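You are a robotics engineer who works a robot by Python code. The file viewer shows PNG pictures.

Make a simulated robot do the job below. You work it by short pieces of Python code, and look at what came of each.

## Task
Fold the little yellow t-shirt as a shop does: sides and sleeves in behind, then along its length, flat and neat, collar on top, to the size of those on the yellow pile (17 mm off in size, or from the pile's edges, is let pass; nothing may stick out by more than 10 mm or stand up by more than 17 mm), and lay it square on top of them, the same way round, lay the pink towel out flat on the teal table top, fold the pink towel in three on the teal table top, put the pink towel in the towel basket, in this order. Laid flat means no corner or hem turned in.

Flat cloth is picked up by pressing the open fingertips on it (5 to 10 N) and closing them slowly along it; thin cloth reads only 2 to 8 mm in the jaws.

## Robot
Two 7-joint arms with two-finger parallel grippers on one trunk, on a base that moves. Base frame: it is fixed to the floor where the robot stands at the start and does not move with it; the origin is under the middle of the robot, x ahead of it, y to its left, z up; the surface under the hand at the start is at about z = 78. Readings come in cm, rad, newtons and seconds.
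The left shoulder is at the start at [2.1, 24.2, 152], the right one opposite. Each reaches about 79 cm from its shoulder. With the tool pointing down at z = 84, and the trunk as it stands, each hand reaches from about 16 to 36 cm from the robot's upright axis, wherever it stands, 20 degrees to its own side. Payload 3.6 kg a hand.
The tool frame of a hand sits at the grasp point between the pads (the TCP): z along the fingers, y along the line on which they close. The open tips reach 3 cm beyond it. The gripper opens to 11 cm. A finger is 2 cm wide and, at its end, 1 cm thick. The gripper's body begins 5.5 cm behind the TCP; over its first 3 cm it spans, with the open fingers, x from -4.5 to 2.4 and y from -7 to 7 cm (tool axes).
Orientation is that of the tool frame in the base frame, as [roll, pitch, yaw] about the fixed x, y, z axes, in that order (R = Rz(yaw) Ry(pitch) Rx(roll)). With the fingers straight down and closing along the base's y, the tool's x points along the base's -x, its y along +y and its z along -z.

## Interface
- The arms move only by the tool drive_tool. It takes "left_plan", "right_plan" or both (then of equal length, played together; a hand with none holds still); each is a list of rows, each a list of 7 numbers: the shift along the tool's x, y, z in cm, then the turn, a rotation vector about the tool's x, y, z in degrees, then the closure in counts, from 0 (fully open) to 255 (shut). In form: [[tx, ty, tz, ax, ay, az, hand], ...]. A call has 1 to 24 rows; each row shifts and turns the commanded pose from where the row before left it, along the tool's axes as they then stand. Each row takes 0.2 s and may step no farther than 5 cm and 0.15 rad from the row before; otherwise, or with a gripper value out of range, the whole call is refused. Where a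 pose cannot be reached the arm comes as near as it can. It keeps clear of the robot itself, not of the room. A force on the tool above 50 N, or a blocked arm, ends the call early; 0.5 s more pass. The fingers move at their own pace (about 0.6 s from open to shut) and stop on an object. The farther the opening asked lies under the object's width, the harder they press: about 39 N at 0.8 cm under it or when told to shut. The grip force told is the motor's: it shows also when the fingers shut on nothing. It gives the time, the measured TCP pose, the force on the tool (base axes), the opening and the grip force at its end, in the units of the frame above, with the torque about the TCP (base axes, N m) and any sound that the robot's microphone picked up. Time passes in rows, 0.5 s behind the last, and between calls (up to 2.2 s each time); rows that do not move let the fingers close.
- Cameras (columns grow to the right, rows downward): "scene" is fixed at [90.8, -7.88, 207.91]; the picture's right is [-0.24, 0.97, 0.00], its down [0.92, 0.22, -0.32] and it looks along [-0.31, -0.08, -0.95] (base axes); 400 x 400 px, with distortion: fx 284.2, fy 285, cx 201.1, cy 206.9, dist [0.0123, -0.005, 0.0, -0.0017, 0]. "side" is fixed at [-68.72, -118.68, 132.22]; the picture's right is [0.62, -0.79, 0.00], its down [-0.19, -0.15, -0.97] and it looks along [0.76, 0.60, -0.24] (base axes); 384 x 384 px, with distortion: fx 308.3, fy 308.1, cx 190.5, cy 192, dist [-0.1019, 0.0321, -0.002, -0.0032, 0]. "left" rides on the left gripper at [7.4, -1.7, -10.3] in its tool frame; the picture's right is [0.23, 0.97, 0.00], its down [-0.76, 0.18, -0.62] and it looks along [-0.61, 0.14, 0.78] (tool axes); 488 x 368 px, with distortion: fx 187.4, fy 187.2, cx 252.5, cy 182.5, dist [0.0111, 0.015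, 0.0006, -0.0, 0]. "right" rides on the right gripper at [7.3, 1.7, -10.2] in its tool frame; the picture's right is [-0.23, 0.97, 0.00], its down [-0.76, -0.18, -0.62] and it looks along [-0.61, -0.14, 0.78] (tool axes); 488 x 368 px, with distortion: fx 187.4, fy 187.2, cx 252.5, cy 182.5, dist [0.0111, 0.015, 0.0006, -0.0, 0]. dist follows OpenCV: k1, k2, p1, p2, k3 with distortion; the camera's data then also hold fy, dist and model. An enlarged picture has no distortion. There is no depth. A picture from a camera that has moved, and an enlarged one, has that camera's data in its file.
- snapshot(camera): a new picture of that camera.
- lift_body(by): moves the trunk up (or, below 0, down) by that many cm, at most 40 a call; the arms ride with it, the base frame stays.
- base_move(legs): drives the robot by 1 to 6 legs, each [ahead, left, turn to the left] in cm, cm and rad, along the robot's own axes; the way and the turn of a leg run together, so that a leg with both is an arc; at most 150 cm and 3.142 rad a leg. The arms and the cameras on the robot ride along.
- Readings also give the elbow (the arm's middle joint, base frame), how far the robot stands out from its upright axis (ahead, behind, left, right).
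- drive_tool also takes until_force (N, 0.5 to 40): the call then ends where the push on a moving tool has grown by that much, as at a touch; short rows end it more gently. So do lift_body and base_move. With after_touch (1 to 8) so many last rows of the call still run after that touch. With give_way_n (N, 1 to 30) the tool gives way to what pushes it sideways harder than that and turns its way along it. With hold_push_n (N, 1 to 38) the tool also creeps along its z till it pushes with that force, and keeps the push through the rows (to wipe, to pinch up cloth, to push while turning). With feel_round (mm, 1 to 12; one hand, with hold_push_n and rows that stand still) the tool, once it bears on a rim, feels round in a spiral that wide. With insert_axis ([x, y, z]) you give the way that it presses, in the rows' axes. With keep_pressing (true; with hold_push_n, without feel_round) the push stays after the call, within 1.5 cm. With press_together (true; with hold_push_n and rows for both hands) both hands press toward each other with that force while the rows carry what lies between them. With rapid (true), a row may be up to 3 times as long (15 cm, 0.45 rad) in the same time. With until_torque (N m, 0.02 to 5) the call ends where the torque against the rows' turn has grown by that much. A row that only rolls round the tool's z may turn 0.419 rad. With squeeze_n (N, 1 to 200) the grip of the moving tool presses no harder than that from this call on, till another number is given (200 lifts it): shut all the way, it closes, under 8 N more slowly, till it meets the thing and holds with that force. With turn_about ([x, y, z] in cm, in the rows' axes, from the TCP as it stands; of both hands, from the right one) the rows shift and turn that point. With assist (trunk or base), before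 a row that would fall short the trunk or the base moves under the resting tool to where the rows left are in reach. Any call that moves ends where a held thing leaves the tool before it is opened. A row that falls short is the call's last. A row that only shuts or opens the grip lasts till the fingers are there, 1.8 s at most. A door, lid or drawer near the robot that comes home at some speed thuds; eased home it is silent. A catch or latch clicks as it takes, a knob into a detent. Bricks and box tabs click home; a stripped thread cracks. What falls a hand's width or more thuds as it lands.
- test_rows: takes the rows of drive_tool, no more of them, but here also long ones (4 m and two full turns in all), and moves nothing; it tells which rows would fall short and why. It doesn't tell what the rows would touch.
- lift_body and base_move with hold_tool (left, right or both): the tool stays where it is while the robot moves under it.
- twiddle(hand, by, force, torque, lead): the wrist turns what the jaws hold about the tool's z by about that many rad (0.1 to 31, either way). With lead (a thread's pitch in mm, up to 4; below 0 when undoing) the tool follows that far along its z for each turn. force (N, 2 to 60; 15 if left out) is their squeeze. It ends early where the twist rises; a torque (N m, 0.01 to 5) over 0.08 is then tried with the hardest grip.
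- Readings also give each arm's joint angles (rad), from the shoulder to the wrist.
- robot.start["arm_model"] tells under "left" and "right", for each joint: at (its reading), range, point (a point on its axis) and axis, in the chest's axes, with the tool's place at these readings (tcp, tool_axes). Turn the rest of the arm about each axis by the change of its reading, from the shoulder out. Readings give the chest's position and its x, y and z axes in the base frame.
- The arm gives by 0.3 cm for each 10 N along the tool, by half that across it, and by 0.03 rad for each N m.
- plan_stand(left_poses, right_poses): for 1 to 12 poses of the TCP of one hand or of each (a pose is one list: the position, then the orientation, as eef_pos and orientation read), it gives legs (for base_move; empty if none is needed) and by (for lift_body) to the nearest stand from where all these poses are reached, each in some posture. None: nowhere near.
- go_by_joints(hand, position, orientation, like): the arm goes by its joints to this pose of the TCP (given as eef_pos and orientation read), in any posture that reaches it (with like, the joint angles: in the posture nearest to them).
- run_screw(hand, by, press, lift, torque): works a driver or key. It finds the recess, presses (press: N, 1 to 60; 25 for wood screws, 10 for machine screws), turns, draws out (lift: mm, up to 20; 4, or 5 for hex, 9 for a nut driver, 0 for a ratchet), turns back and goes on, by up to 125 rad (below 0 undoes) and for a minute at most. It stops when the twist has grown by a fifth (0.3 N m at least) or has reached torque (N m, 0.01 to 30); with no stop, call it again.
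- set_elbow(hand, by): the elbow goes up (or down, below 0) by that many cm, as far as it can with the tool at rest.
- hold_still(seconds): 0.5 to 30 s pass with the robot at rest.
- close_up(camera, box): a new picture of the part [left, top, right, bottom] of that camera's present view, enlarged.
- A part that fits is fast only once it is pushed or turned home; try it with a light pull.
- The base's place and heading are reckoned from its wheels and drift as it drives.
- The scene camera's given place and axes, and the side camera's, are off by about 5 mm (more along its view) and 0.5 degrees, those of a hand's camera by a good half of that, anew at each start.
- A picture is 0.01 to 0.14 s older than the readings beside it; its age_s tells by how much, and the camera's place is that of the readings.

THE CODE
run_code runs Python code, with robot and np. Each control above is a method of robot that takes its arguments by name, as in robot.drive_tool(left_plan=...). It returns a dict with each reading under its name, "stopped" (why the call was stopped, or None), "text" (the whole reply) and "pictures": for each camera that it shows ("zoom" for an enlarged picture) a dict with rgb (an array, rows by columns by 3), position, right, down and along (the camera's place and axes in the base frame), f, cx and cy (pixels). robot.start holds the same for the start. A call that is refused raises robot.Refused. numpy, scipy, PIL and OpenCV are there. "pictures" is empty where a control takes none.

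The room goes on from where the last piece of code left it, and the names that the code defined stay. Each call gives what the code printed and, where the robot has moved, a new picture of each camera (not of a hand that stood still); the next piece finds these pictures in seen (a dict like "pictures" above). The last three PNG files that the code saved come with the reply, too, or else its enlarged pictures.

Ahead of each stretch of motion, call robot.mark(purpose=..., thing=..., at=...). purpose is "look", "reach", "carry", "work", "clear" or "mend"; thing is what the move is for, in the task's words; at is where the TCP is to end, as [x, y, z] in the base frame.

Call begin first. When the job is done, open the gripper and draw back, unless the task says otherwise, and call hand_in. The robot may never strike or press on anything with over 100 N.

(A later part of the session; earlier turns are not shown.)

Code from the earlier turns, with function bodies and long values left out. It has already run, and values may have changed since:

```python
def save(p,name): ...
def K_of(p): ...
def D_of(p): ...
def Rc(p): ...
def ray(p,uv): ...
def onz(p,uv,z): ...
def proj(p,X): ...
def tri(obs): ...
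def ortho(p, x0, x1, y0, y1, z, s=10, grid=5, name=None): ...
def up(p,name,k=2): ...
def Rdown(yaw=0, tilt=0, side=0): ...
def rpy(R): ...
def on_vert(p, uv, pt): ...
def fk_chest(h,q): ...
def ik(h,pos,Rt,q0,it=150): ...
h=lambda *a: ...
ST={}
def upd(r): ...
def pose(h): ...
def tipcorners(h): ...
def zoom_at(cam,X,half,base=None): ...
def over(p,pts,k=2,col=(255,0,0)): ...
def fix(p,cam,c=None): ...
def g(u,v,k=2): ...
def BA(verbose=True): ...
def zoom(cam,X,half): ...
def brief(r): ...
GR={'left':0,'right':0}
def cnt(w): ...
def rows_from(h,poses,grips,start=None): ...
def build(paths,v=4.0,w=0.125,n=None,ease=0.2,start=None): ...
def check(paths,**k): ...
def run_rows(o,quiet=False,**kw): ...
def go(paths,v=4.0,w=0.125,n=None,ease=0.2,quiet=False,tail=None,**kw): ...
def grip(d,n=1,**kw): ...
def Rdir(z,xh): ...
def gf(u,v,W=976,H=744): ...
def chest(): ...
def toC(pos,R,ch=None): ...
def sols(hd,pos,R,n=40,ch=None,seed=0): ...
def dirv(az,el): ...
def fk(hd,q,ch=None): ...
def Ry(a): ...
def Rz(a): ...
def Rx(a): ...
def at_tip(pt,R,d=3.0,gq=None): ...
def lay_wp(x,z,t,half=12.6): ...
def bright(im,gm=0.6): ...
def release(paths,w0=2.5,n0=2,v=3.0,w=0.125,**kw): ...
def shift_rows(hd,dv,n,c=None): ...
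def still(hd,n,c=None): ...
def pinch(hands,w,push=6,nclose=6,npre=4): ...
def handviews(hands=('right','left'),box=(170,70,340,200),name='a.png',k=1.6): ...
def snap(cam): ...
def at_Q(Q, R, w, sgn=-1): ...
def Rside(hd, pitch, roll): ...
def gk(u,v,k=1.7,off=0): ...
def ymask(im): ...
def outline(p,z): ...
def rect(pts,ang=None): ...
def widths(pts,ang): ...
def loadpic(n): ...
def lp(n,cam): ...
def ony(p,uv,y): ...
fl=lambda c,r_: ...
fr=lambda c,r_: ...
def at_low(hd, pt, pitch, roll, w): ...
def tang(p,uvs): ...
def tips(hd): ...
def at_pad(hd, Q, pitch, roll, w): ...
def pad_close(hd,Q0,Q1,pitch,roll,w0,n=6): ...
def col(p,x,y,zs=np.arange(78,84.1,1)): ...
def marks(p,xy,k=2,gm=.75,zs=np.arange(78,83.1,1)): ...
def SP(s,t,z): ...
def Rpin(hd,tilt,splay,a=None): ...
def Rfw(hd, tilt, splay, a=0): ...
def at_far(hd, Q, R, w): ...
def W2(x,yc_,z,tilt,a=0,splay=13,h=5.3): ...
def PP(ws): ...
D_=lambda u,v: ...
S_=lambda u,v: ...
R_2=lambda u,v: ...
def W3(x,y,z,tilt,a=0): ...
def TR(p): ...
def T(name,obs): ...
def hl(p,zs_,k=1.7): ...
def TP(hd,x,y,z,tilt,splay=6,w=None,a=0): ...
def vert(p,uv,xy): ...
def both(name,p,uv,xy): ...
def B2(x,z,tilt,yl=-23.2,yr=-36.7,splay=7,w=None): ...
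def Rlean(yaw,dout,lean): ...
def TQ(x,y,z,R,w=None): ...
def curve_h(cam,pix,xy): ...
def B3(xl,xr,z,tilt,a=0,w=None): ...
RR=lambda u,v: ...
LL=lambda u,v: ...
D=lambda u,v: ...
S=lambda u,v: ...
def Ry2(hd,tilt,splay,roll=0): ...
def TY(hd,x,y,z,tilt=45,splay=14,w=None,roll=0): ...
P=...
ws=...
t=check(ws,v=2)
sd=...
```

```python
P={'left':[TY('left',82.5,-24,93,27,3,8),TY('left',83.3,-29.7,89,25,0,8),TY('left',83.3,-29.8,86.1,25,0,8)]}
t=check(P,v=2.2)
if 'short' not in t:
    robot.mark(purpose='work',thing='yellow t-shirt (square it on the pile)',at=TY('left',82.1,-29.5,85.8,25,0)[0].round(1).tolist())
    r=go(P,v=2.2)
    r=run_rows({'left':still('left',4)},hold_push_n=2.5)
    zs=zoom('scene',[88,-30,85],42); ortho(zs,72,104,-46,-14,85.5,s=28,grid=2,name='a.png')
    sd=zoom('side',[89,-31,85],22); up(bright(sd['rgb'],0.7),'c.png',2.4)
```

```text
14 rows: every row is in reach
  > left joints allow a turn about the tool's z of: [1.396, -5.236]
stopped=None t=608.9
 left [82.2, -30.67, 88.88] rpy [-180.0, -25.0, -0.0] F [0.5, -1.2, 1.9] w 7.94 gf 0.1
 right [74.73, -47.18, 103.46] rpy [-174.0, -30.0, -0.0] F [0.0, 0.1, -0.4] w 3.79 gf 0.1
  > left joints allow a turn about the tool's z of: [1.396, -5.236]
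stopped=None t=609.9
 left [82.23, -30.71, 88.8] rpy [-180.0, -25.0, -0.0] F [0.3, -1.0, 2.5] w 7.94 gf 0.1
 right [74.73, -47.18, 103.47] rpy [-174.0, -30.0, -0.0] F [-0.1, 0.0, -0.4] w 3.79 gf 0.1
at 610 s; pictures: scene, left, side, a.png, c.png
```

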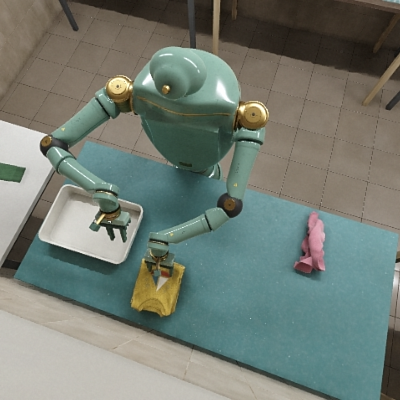

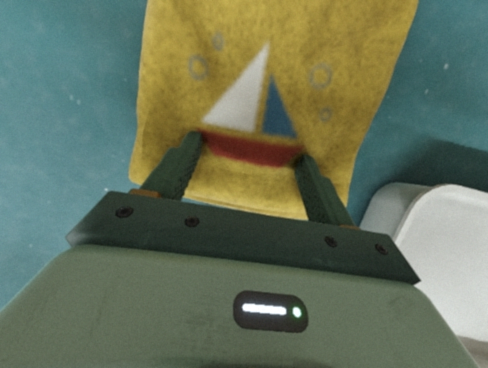

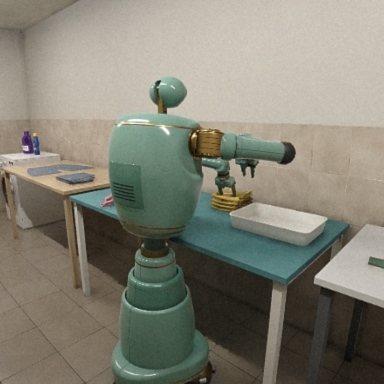

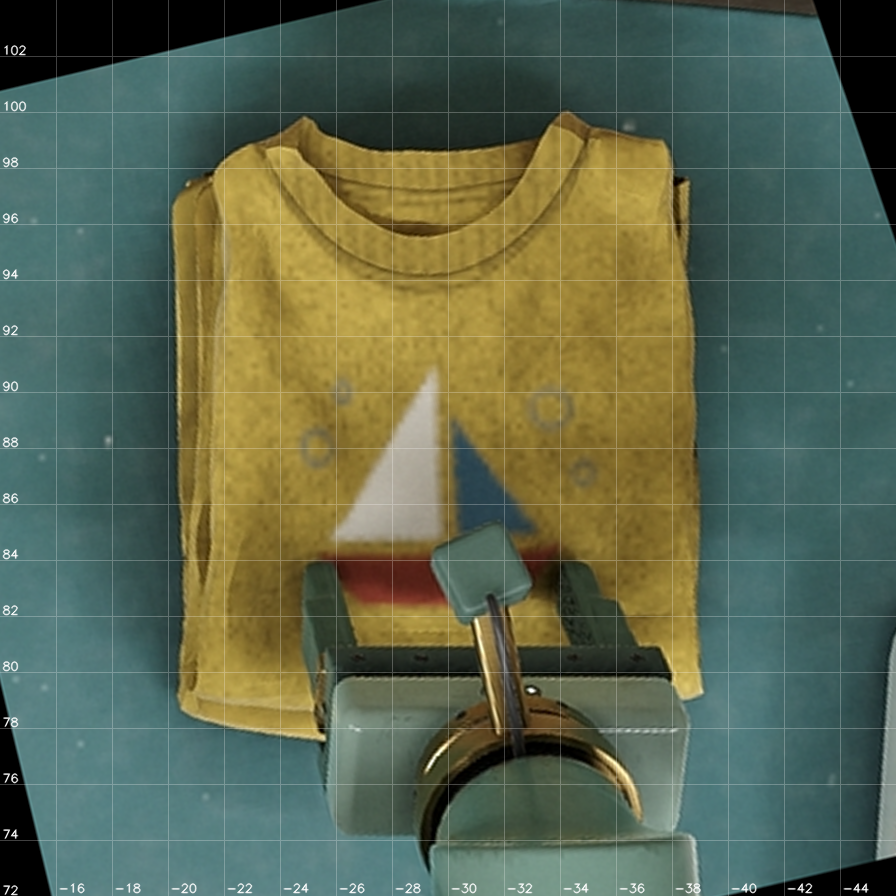

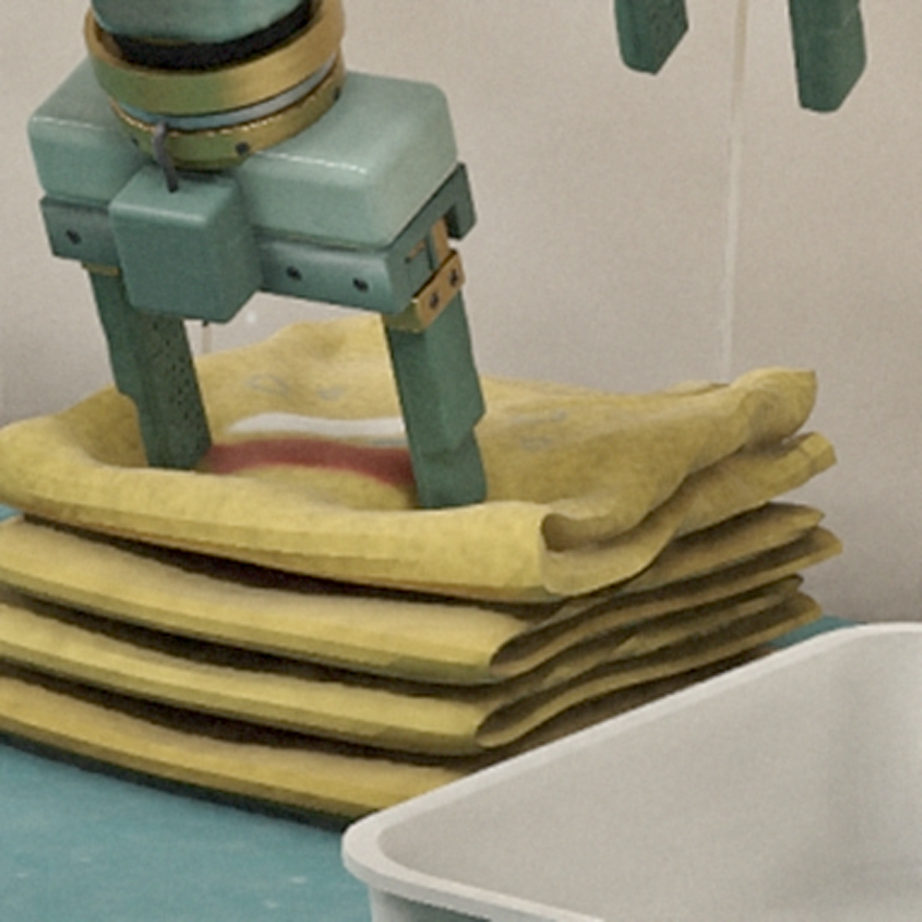

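```python
Z0=zoom('scene',(88,-29.5,86),45)
ortho(Z0,70,106,-46,-12,86.3,s=22,grid=5,name='a.png')
S0=zoom('side',(88,-29.5,86),32)
up(S0['rgb'],'b.png',2)
L0=snap('left'); up(L0['rgb'],'c.png',2)
print(pose('left'),ST['left_ft_force'])
```

```text
(array([ 82.23, -30.71,  88.8 ]), array([[ 0.90852617, -0.00633457,  0.41777994],
       [-0.00635979, -0.99997889, -0.00133182],
       [ 0.41777956, -0.001447  , -0.90854727]])) [0.3, -1.0, 2.5]
at 613 s; pictures: a.png, b.png, c.png
```

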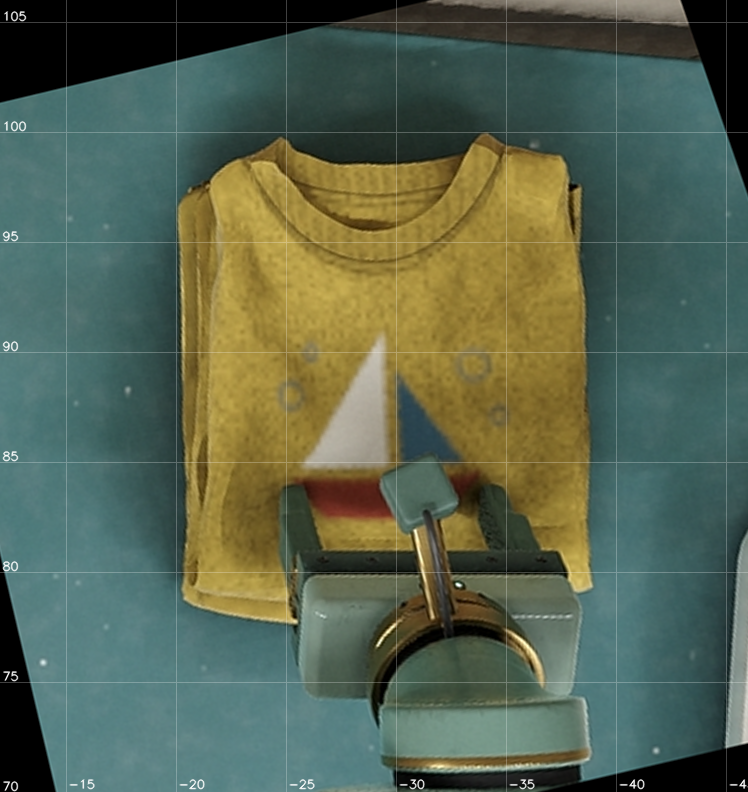

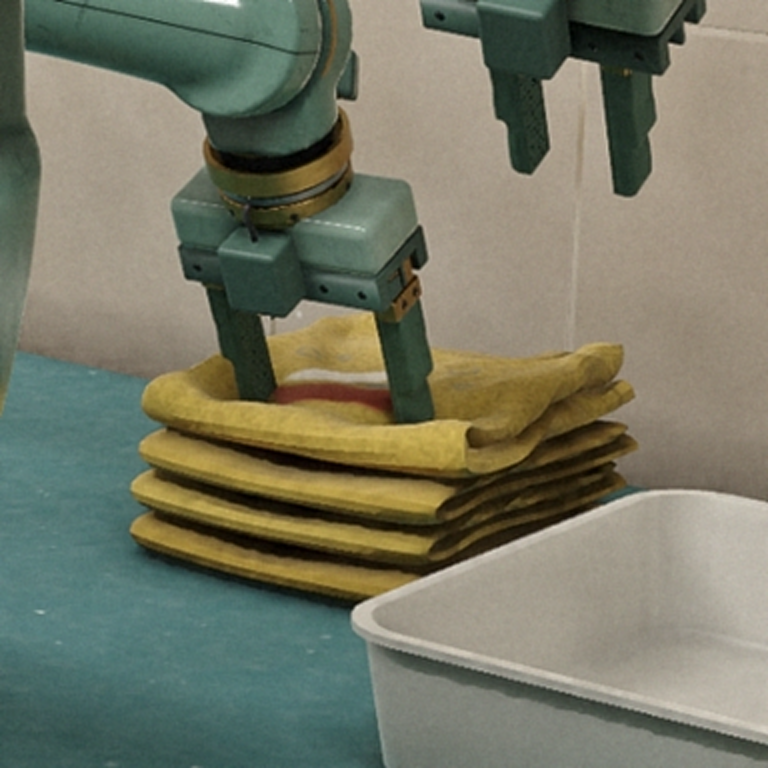

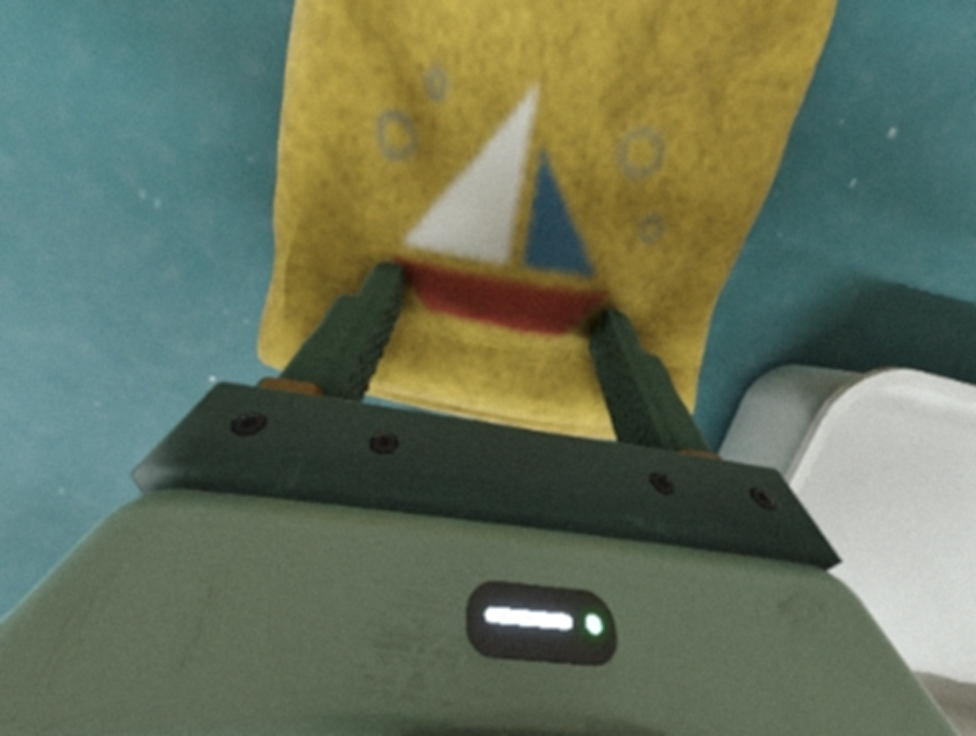

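```python
robot.mark(purpose='work',thing='yellow t-shirt',at=[81.0,-30.4,88.8])
r=run_rows({'left':shift_rows('left',[-1.2,0.3,0],5)})
Z1=zoom('scene',(88,-29.5,86),45)
ortho(Z1,70,106,-46,-12,86.3,s=22,grid=5,name='a.png')
S1=zoom('side',(88,-29.5,86),32)
up(np.hstack([S0['rgb'],S1['rgb']]),'b.png',2)
L1=snap('left'); up(L1['rgb'],'c.png',2)
```

```text
> left joints allow a turn about the tool's z of: [1.396, -5.061]
stopped=None t=613.9
 left [81.09, -30.35, 88.82] rpy [-180.0, -25.0, -0.0] F [1.3, -0.6, 1.3] w 7.95 gf 0.3
 right [74.75, -47.17, 103.46] rpy [-174.0, -30.0, -0.0] F [0.0, 0.1, -0.4] w 3.79 gf 0.0
at 614 s; pictures: scene, left, side, a.png, b.png, c.png
```

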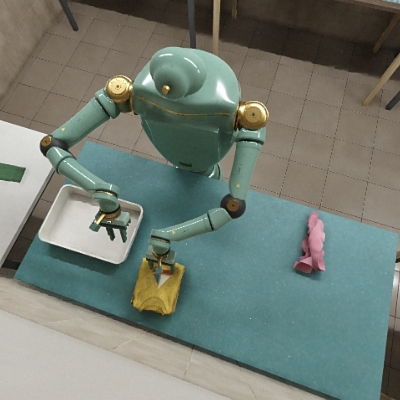

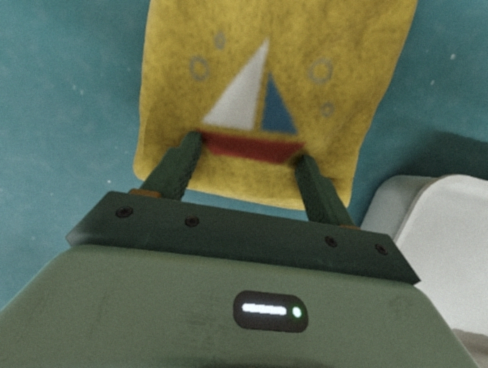

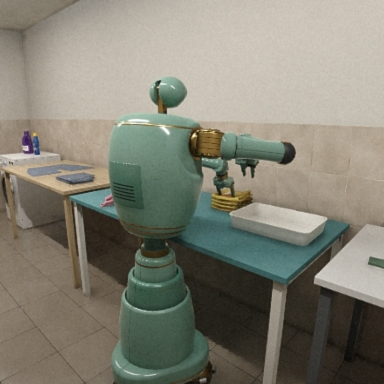

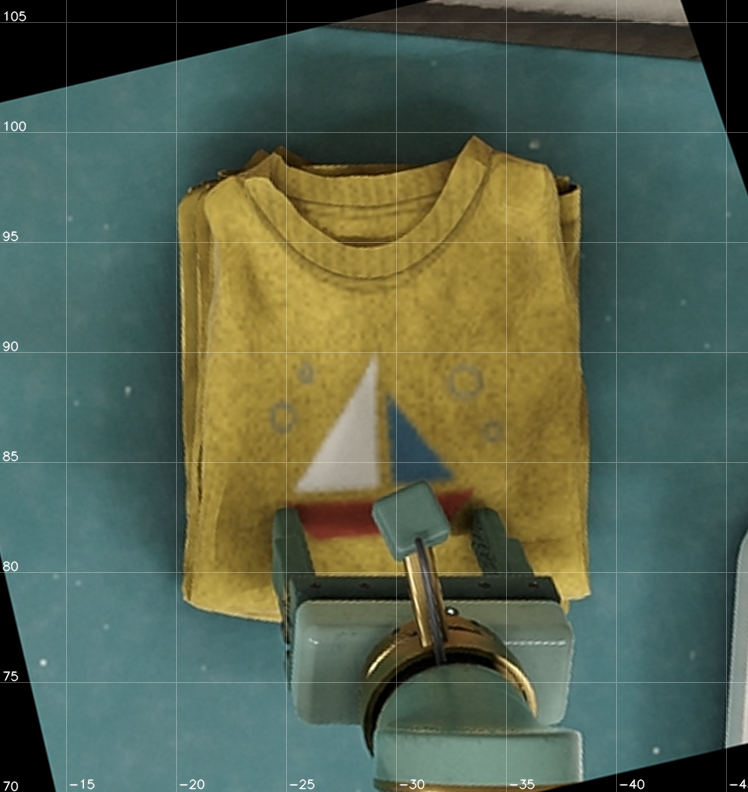

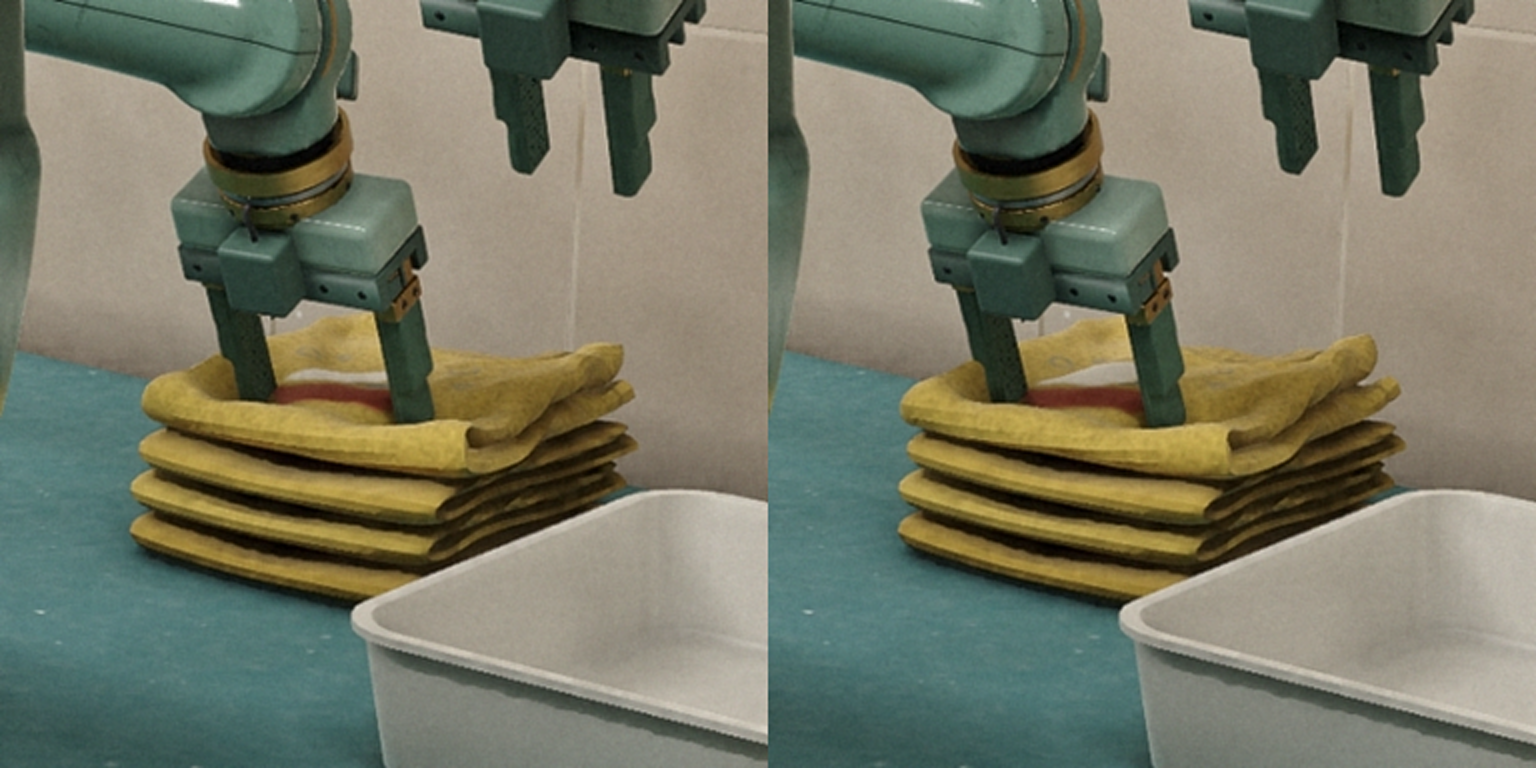

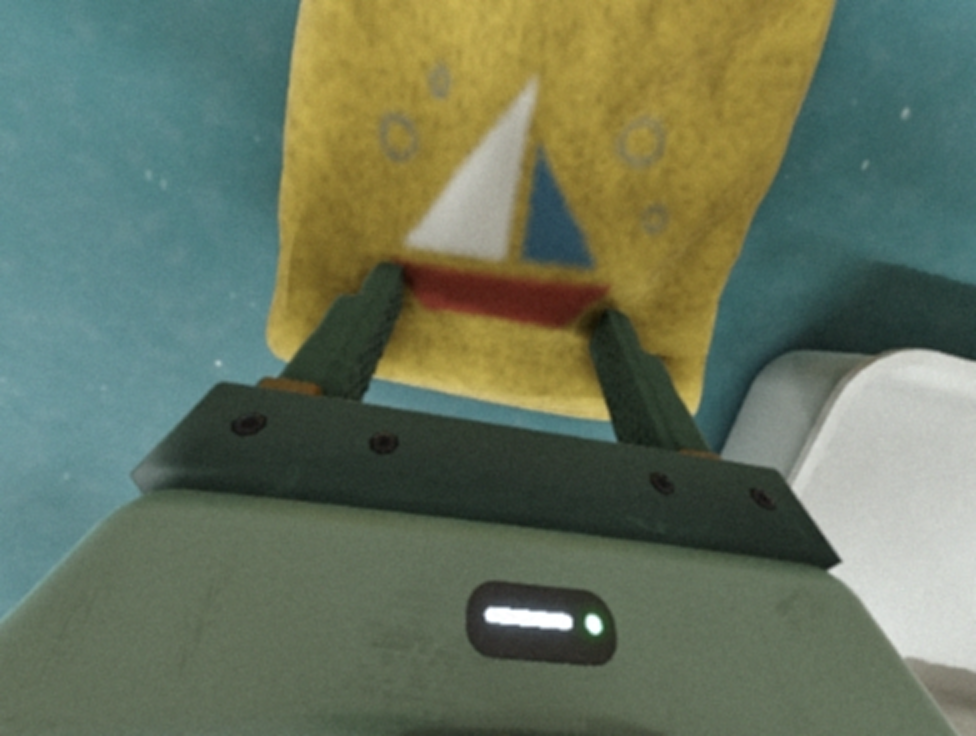

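```python
p,R=pose('left'); tip=p+3*R[:,2]; print(tip)
R1=Rx(1.2)@R   # right finger lower
R2=Rz(-1.8)@R1
path={'left':[at_tip(tip+[0,0,-0.1],R1),at_tip(tip+[-0.45,0,-0.1],R2)]}
r=go(path,n=4)
Z2=zoom('scene',(88,-29.5,86),45)
ortho(Z2,70,106,-46,-12,86.3,s=22,grid=5,name='a.png')
S2=zoom('side',(88,-29.5,86),32)
up(np.hstack([S1['rgb'],S2['rgb']]),'b.png',2)
```

```text
[ 82.34878039 -30.35451597  86.09686733]
  > left joints allow a turn about the tool's z of: [1.396, -5.061]
stopped=None t=615.1
 left [80.65, -30.38, 88.73] rpy [-179.0, -25.0, -3.0] F [2.3, -0.8, 2.2] w 7.95 gf 0.0
 right [74.75, -47.17, 103.46] rpy [-174.0, -30.0, -0.0] F [-0.1, 0.0, -0.4] w 3.79 gf 0.1
at 615 s; pictures: scene, left, side, a.png, b.png
```

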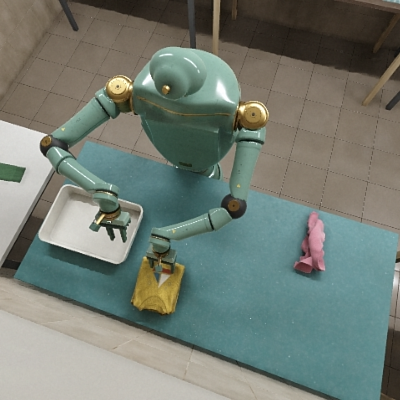

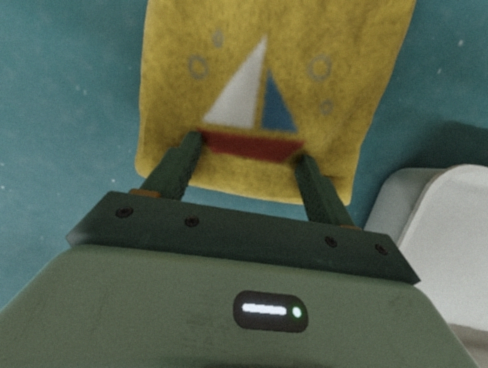

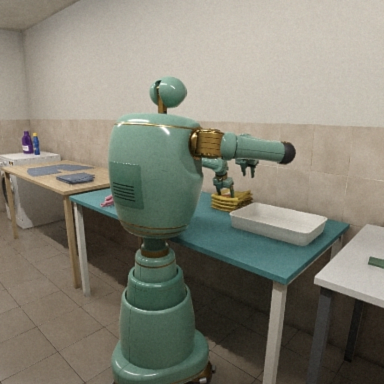

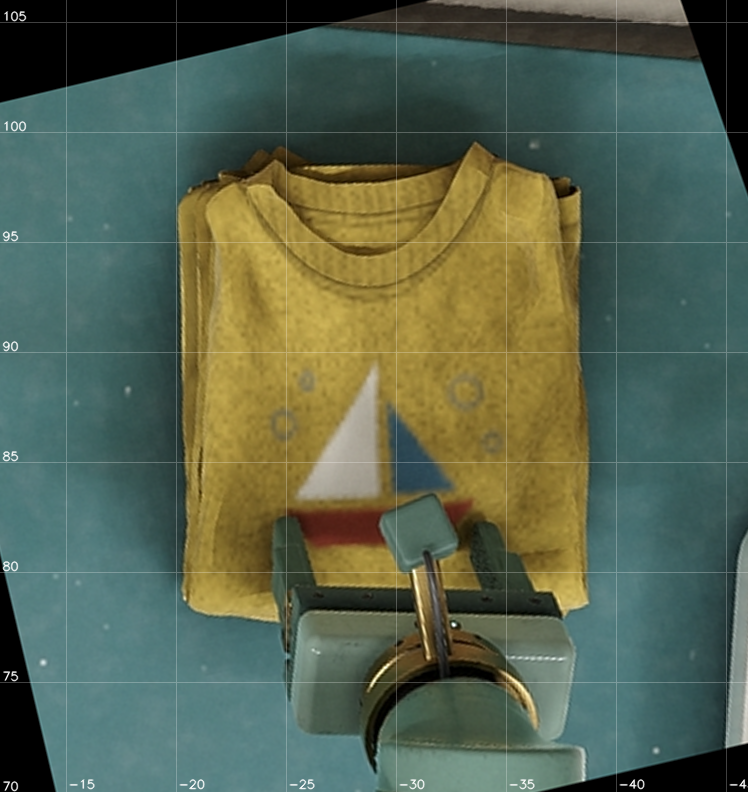

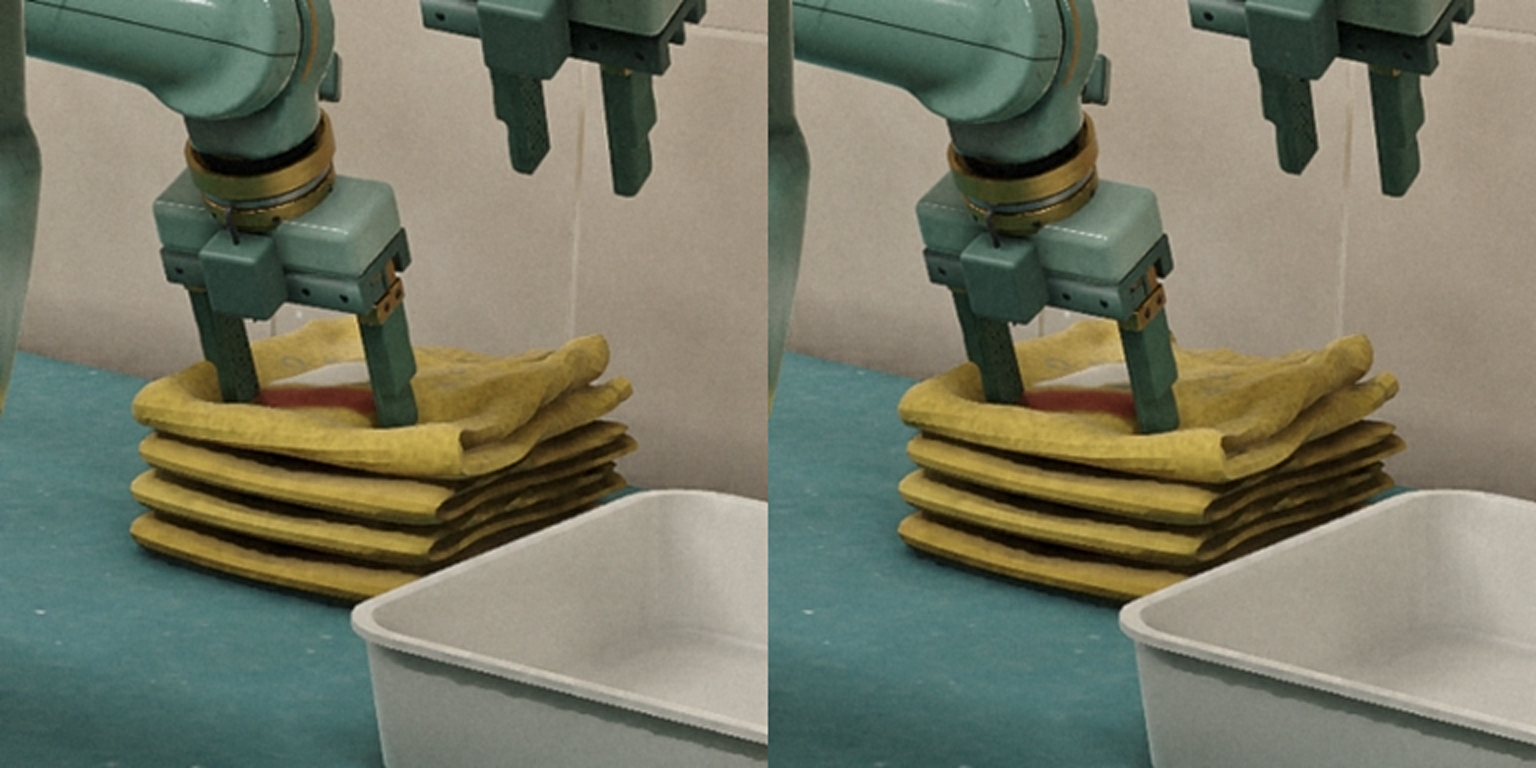

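```python
robot.mark(purpose='clear',thing='yellow t-shirt',at=[72,-24,100])
p,R=pose('left'); tip=p+3*R[:,2]
path={'left':[at_tip(tip+[0.1,0,2.5],R),TY('left',79,-27,93,35,0,8),TY('left',72,-22,97,40,0,6)]}
check(path,v=3)
r=go(path,v=3)
Z3=zoom('scene',(88,-29.5,86),45)
ortho(Z3,70,106,-46,-12,86.3,s=22,grid=5,name='a.png')
S3=zoom('side',(88,-29.5,86),22)
up(S3['rgb'],'b.png',2.4)
L3=snap('left'); up(L3['rgb'],'c.png',2)
```

```text
8 rows: every row is in reach
  > left joints allow a turn about the tool's z of: [2.443, -5.061]
stopped=None t=617.1
 left [70.32, -22.93, 99.28] rpy [-180.0, -40.0, -0.0] F [0.1, 0.2, -0.5] w 6.16 gf 0.2
 right [74.74, -47.17, 103.46] rpy [-174.0, -30.0, -0.0] F [-0.1, 0.0, -0.2] w 3.79 gf 0.1
at 617 s; pictures: scene, left, side, a.png, b.png, c.png
```

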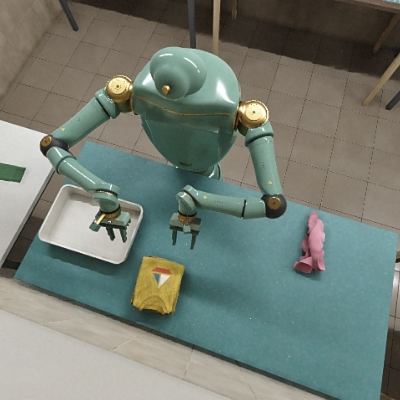

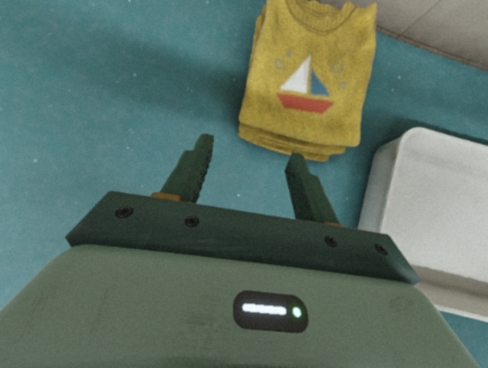

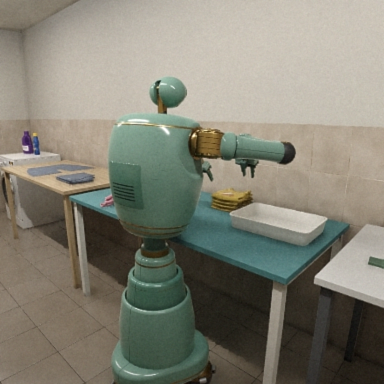

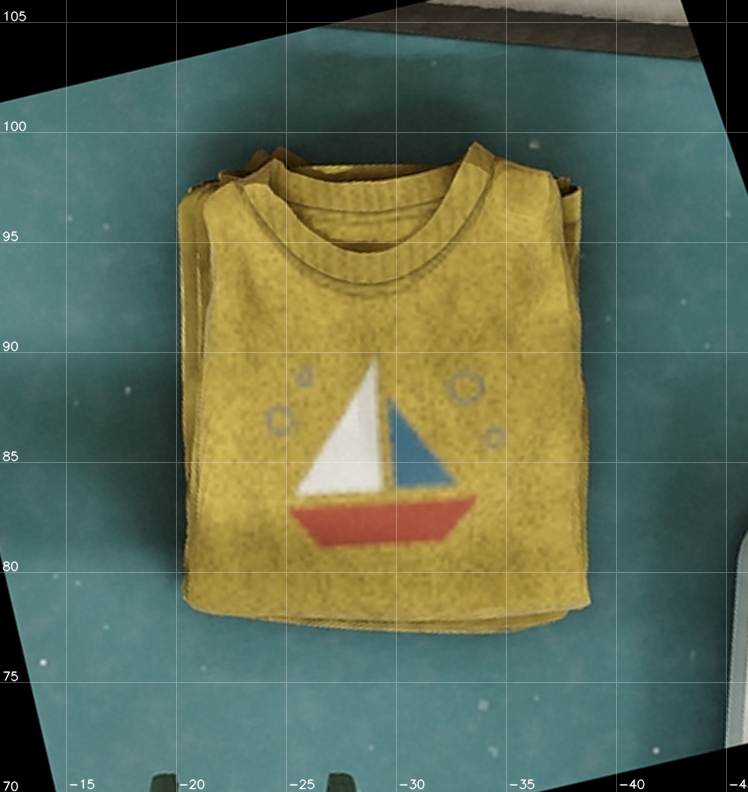

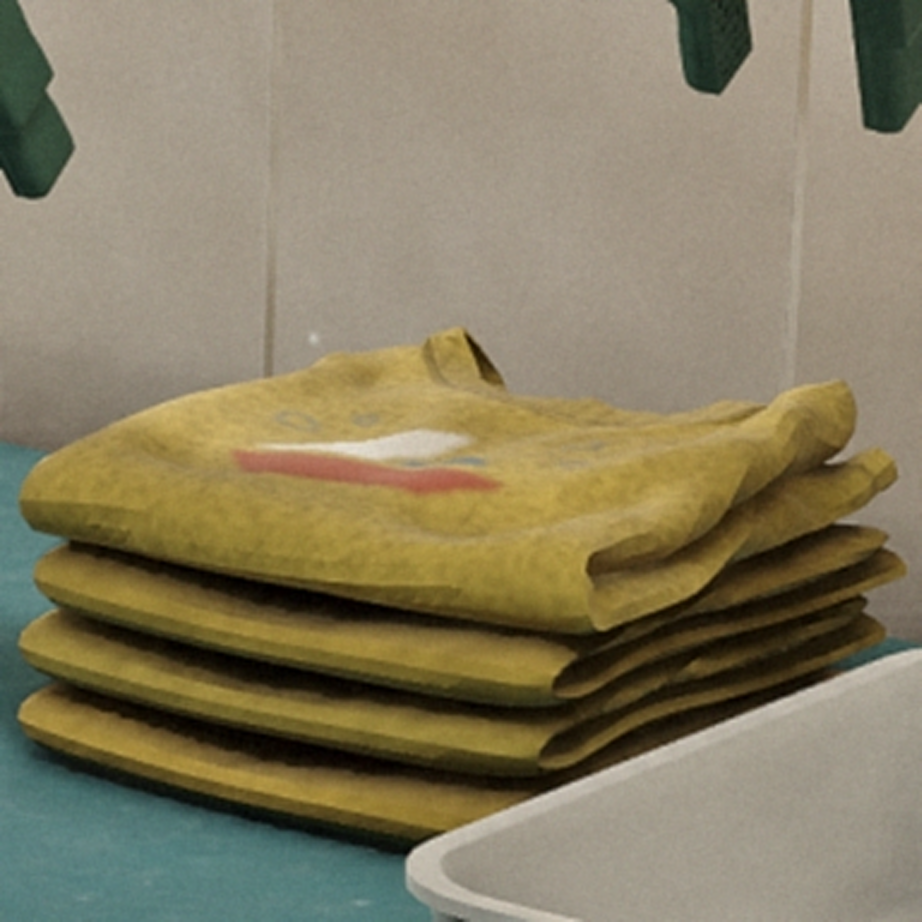

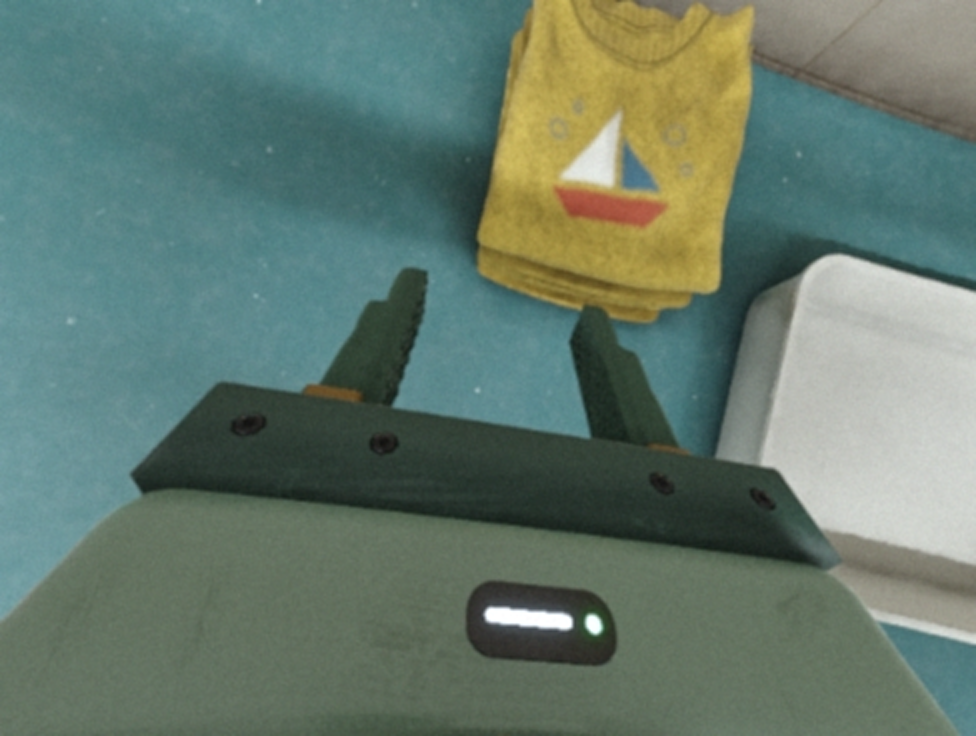

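```python
ZA=zoom('scene',(96,-29.5,87),33); SA=zoom('side',(92,-29.5,87),16)
Lb=snap('left')
LA=fix(robot.close_up(camera='left',box=[230,0,400,128])['pictures']['zoom'],'left')
RB=snap('right')
print(ZA['rgb'].shape,SA['rgb'].shape,LA['rgb'].shape)
up(bright(ZA['rgb'],0.8),'a.png',2.5); up(bright(SA['rgb'],0.8),'b.png',2.5); up(np.hstack([bright(LA['rgb'],0.8),RB['rgb']]) if LA['rgb'].shape[0]==RB['rgb'].shape[0] else bright(LA['rgb'],0.8),'c.png',1.7)
```

```text
(400, 400, 3) (384, 384, 3) (372, 488, 3)
at 617 s; pictures: a.png, b.png, c.png
```

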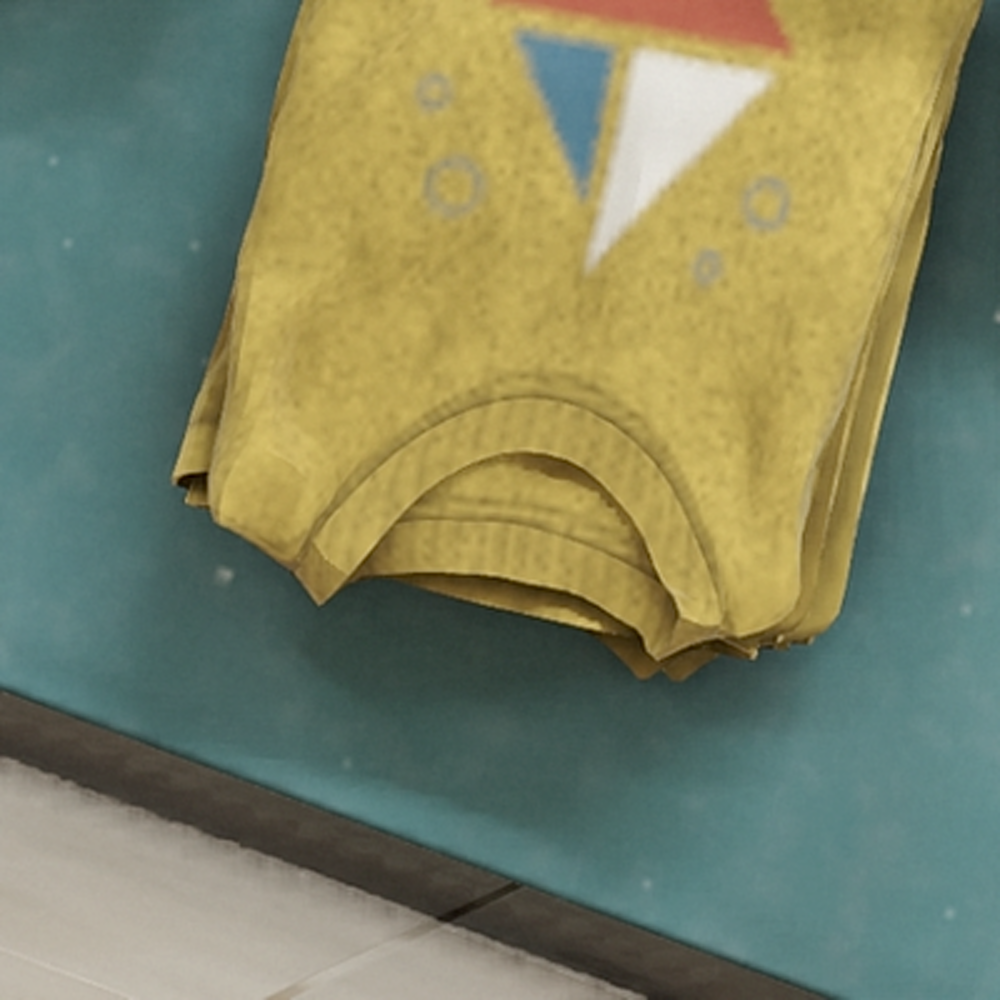

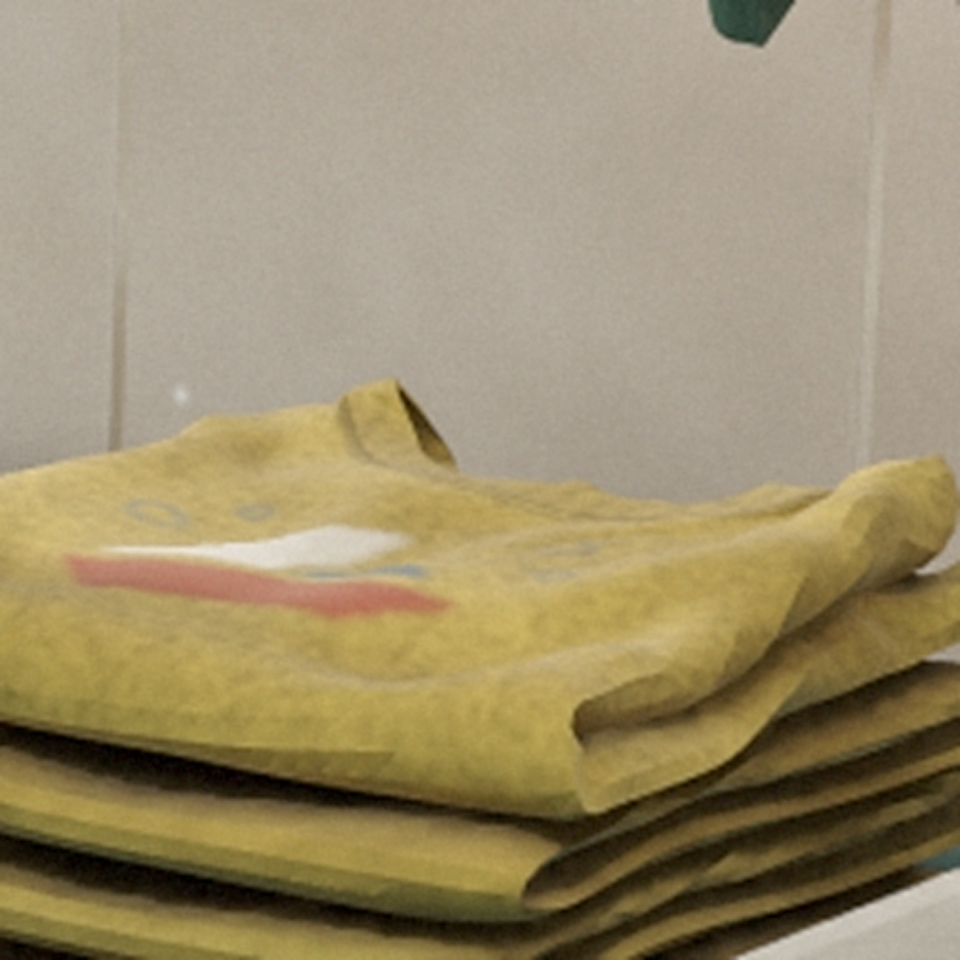

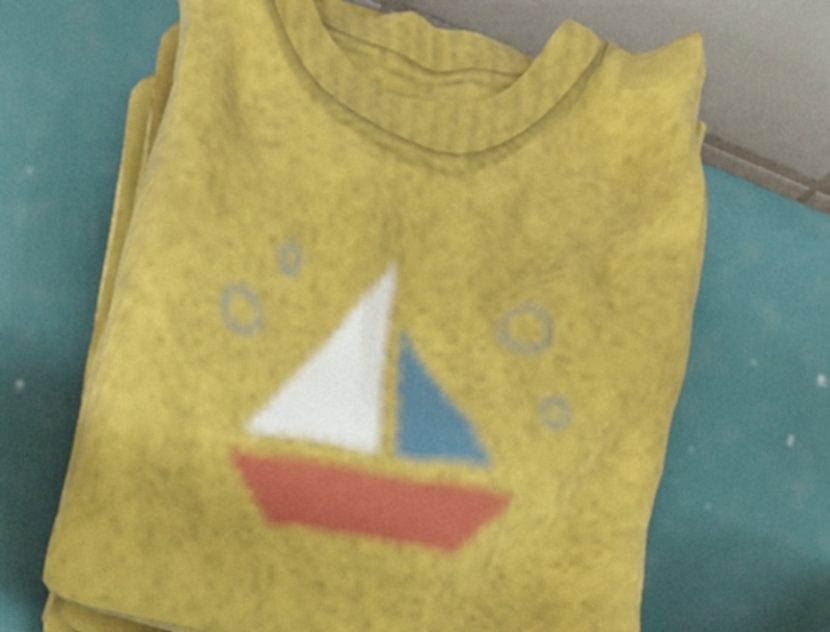

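```python
k=2.5
T('L collar peak',[(ZA,g(681,618,k)),(SA,g(397,381,k))])
T('L collar seam',[(ZA,g(720,622,k)),(SA,g(340,403,k))])
T('L collar tip',[(ZA,g(655,658,k)),(SA,g(457,466,k))])
T('R shoulder',[(ZA,g(215,518,k)),(SA,g(943,457,k)),(TR(LA),g(700,33,1.7))])
T('R shoulder2',[(ZA,g(215,518,k)),(SA,g(943,457,k))])
T('sail top',[(ZA,g(587,275,k)),(SA,g(418,538,k)),(TR(LA),g(394,259,1.7))])
T('sail top',[(ZA,g(587,275,k)),(SA,g(418,538,k))])
T('hull L',[(ZA,g(795,52,k)),(SA,g(66,556,k))])
T('hull R',[(ZA,g(490,2,k)),(SA,g(450,604,k))])
T('bubble L',[(ZA,g(767,203,k)),(SA,g(157,513,k))])
T('bubble R',[(ZA,g(455,186,k)),(SA,g(565,550,k))])
T('R collar',[(ZA,g(318,545,k)),(TR(LA),g(573,20,1.7))])
T('collar front',[(ZA,g(520,452,k)),(TR(LA),g(450,99,1.7))])
T('hem R',[(ZA,g(175,482,k)),(S3,g(888,452,2.4))])
```

```text
L collar peak [ 97.61 -24.04  87.15] [0.02 0.02]
L collar seam [ 97.42 -22.96  86.57] [0.13 0.13]
L collar tip [ 98.89 -24.77  85.14] [0.09 0.09]
R shoulder [ 98.14 -36.63  87.45] [0.11 0.19 0.23]
R shoulder2 [ 98.03 -36.68  87.3 ] [0.04 0.04]
sail top [ 89.98 -28.99  86.16] [0.17 0.14 0.23]
sail top [ 89.83 -29.06  86.06] [0.03 0.03]
hull L [ 82.83 -25.04  86.48] [0.03 0.03]
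hull R [ 83.44 -33.52  86.72] [0.04 0.04]
bubble L [ 86.88 -24.71  86.51] [0.01 0.01]
bubble R [ 88.44 -33.15  86.72] [0.08 0.08]
R collar [ 98.21 -33.46  86.93] [0.48 0.48]
collar front [ 94.58 -29.44  87.09] [0.1 0.1]
hem R [ 97.5  -38.4   85.57] [0.06 0.06]
at 617 s; pictures: none, as the robot has not moved
```

```python
TZ=zoom('scene',(52,34,81),42)
ortho(TZ,32,72,18,50,81,s=25,grid=5,name='a.png')
TS=zoom('side',(52,34,81),22)
up(bright(TS['rgb'],0.8),'b.png',2.5)
sc=snap('scene'); ortho(sc,20,115,-95,90,78.05,s=6,grid=10,name='c.png')
```

```text
at 617 s; pictures: a.png, b.png, c.png
```

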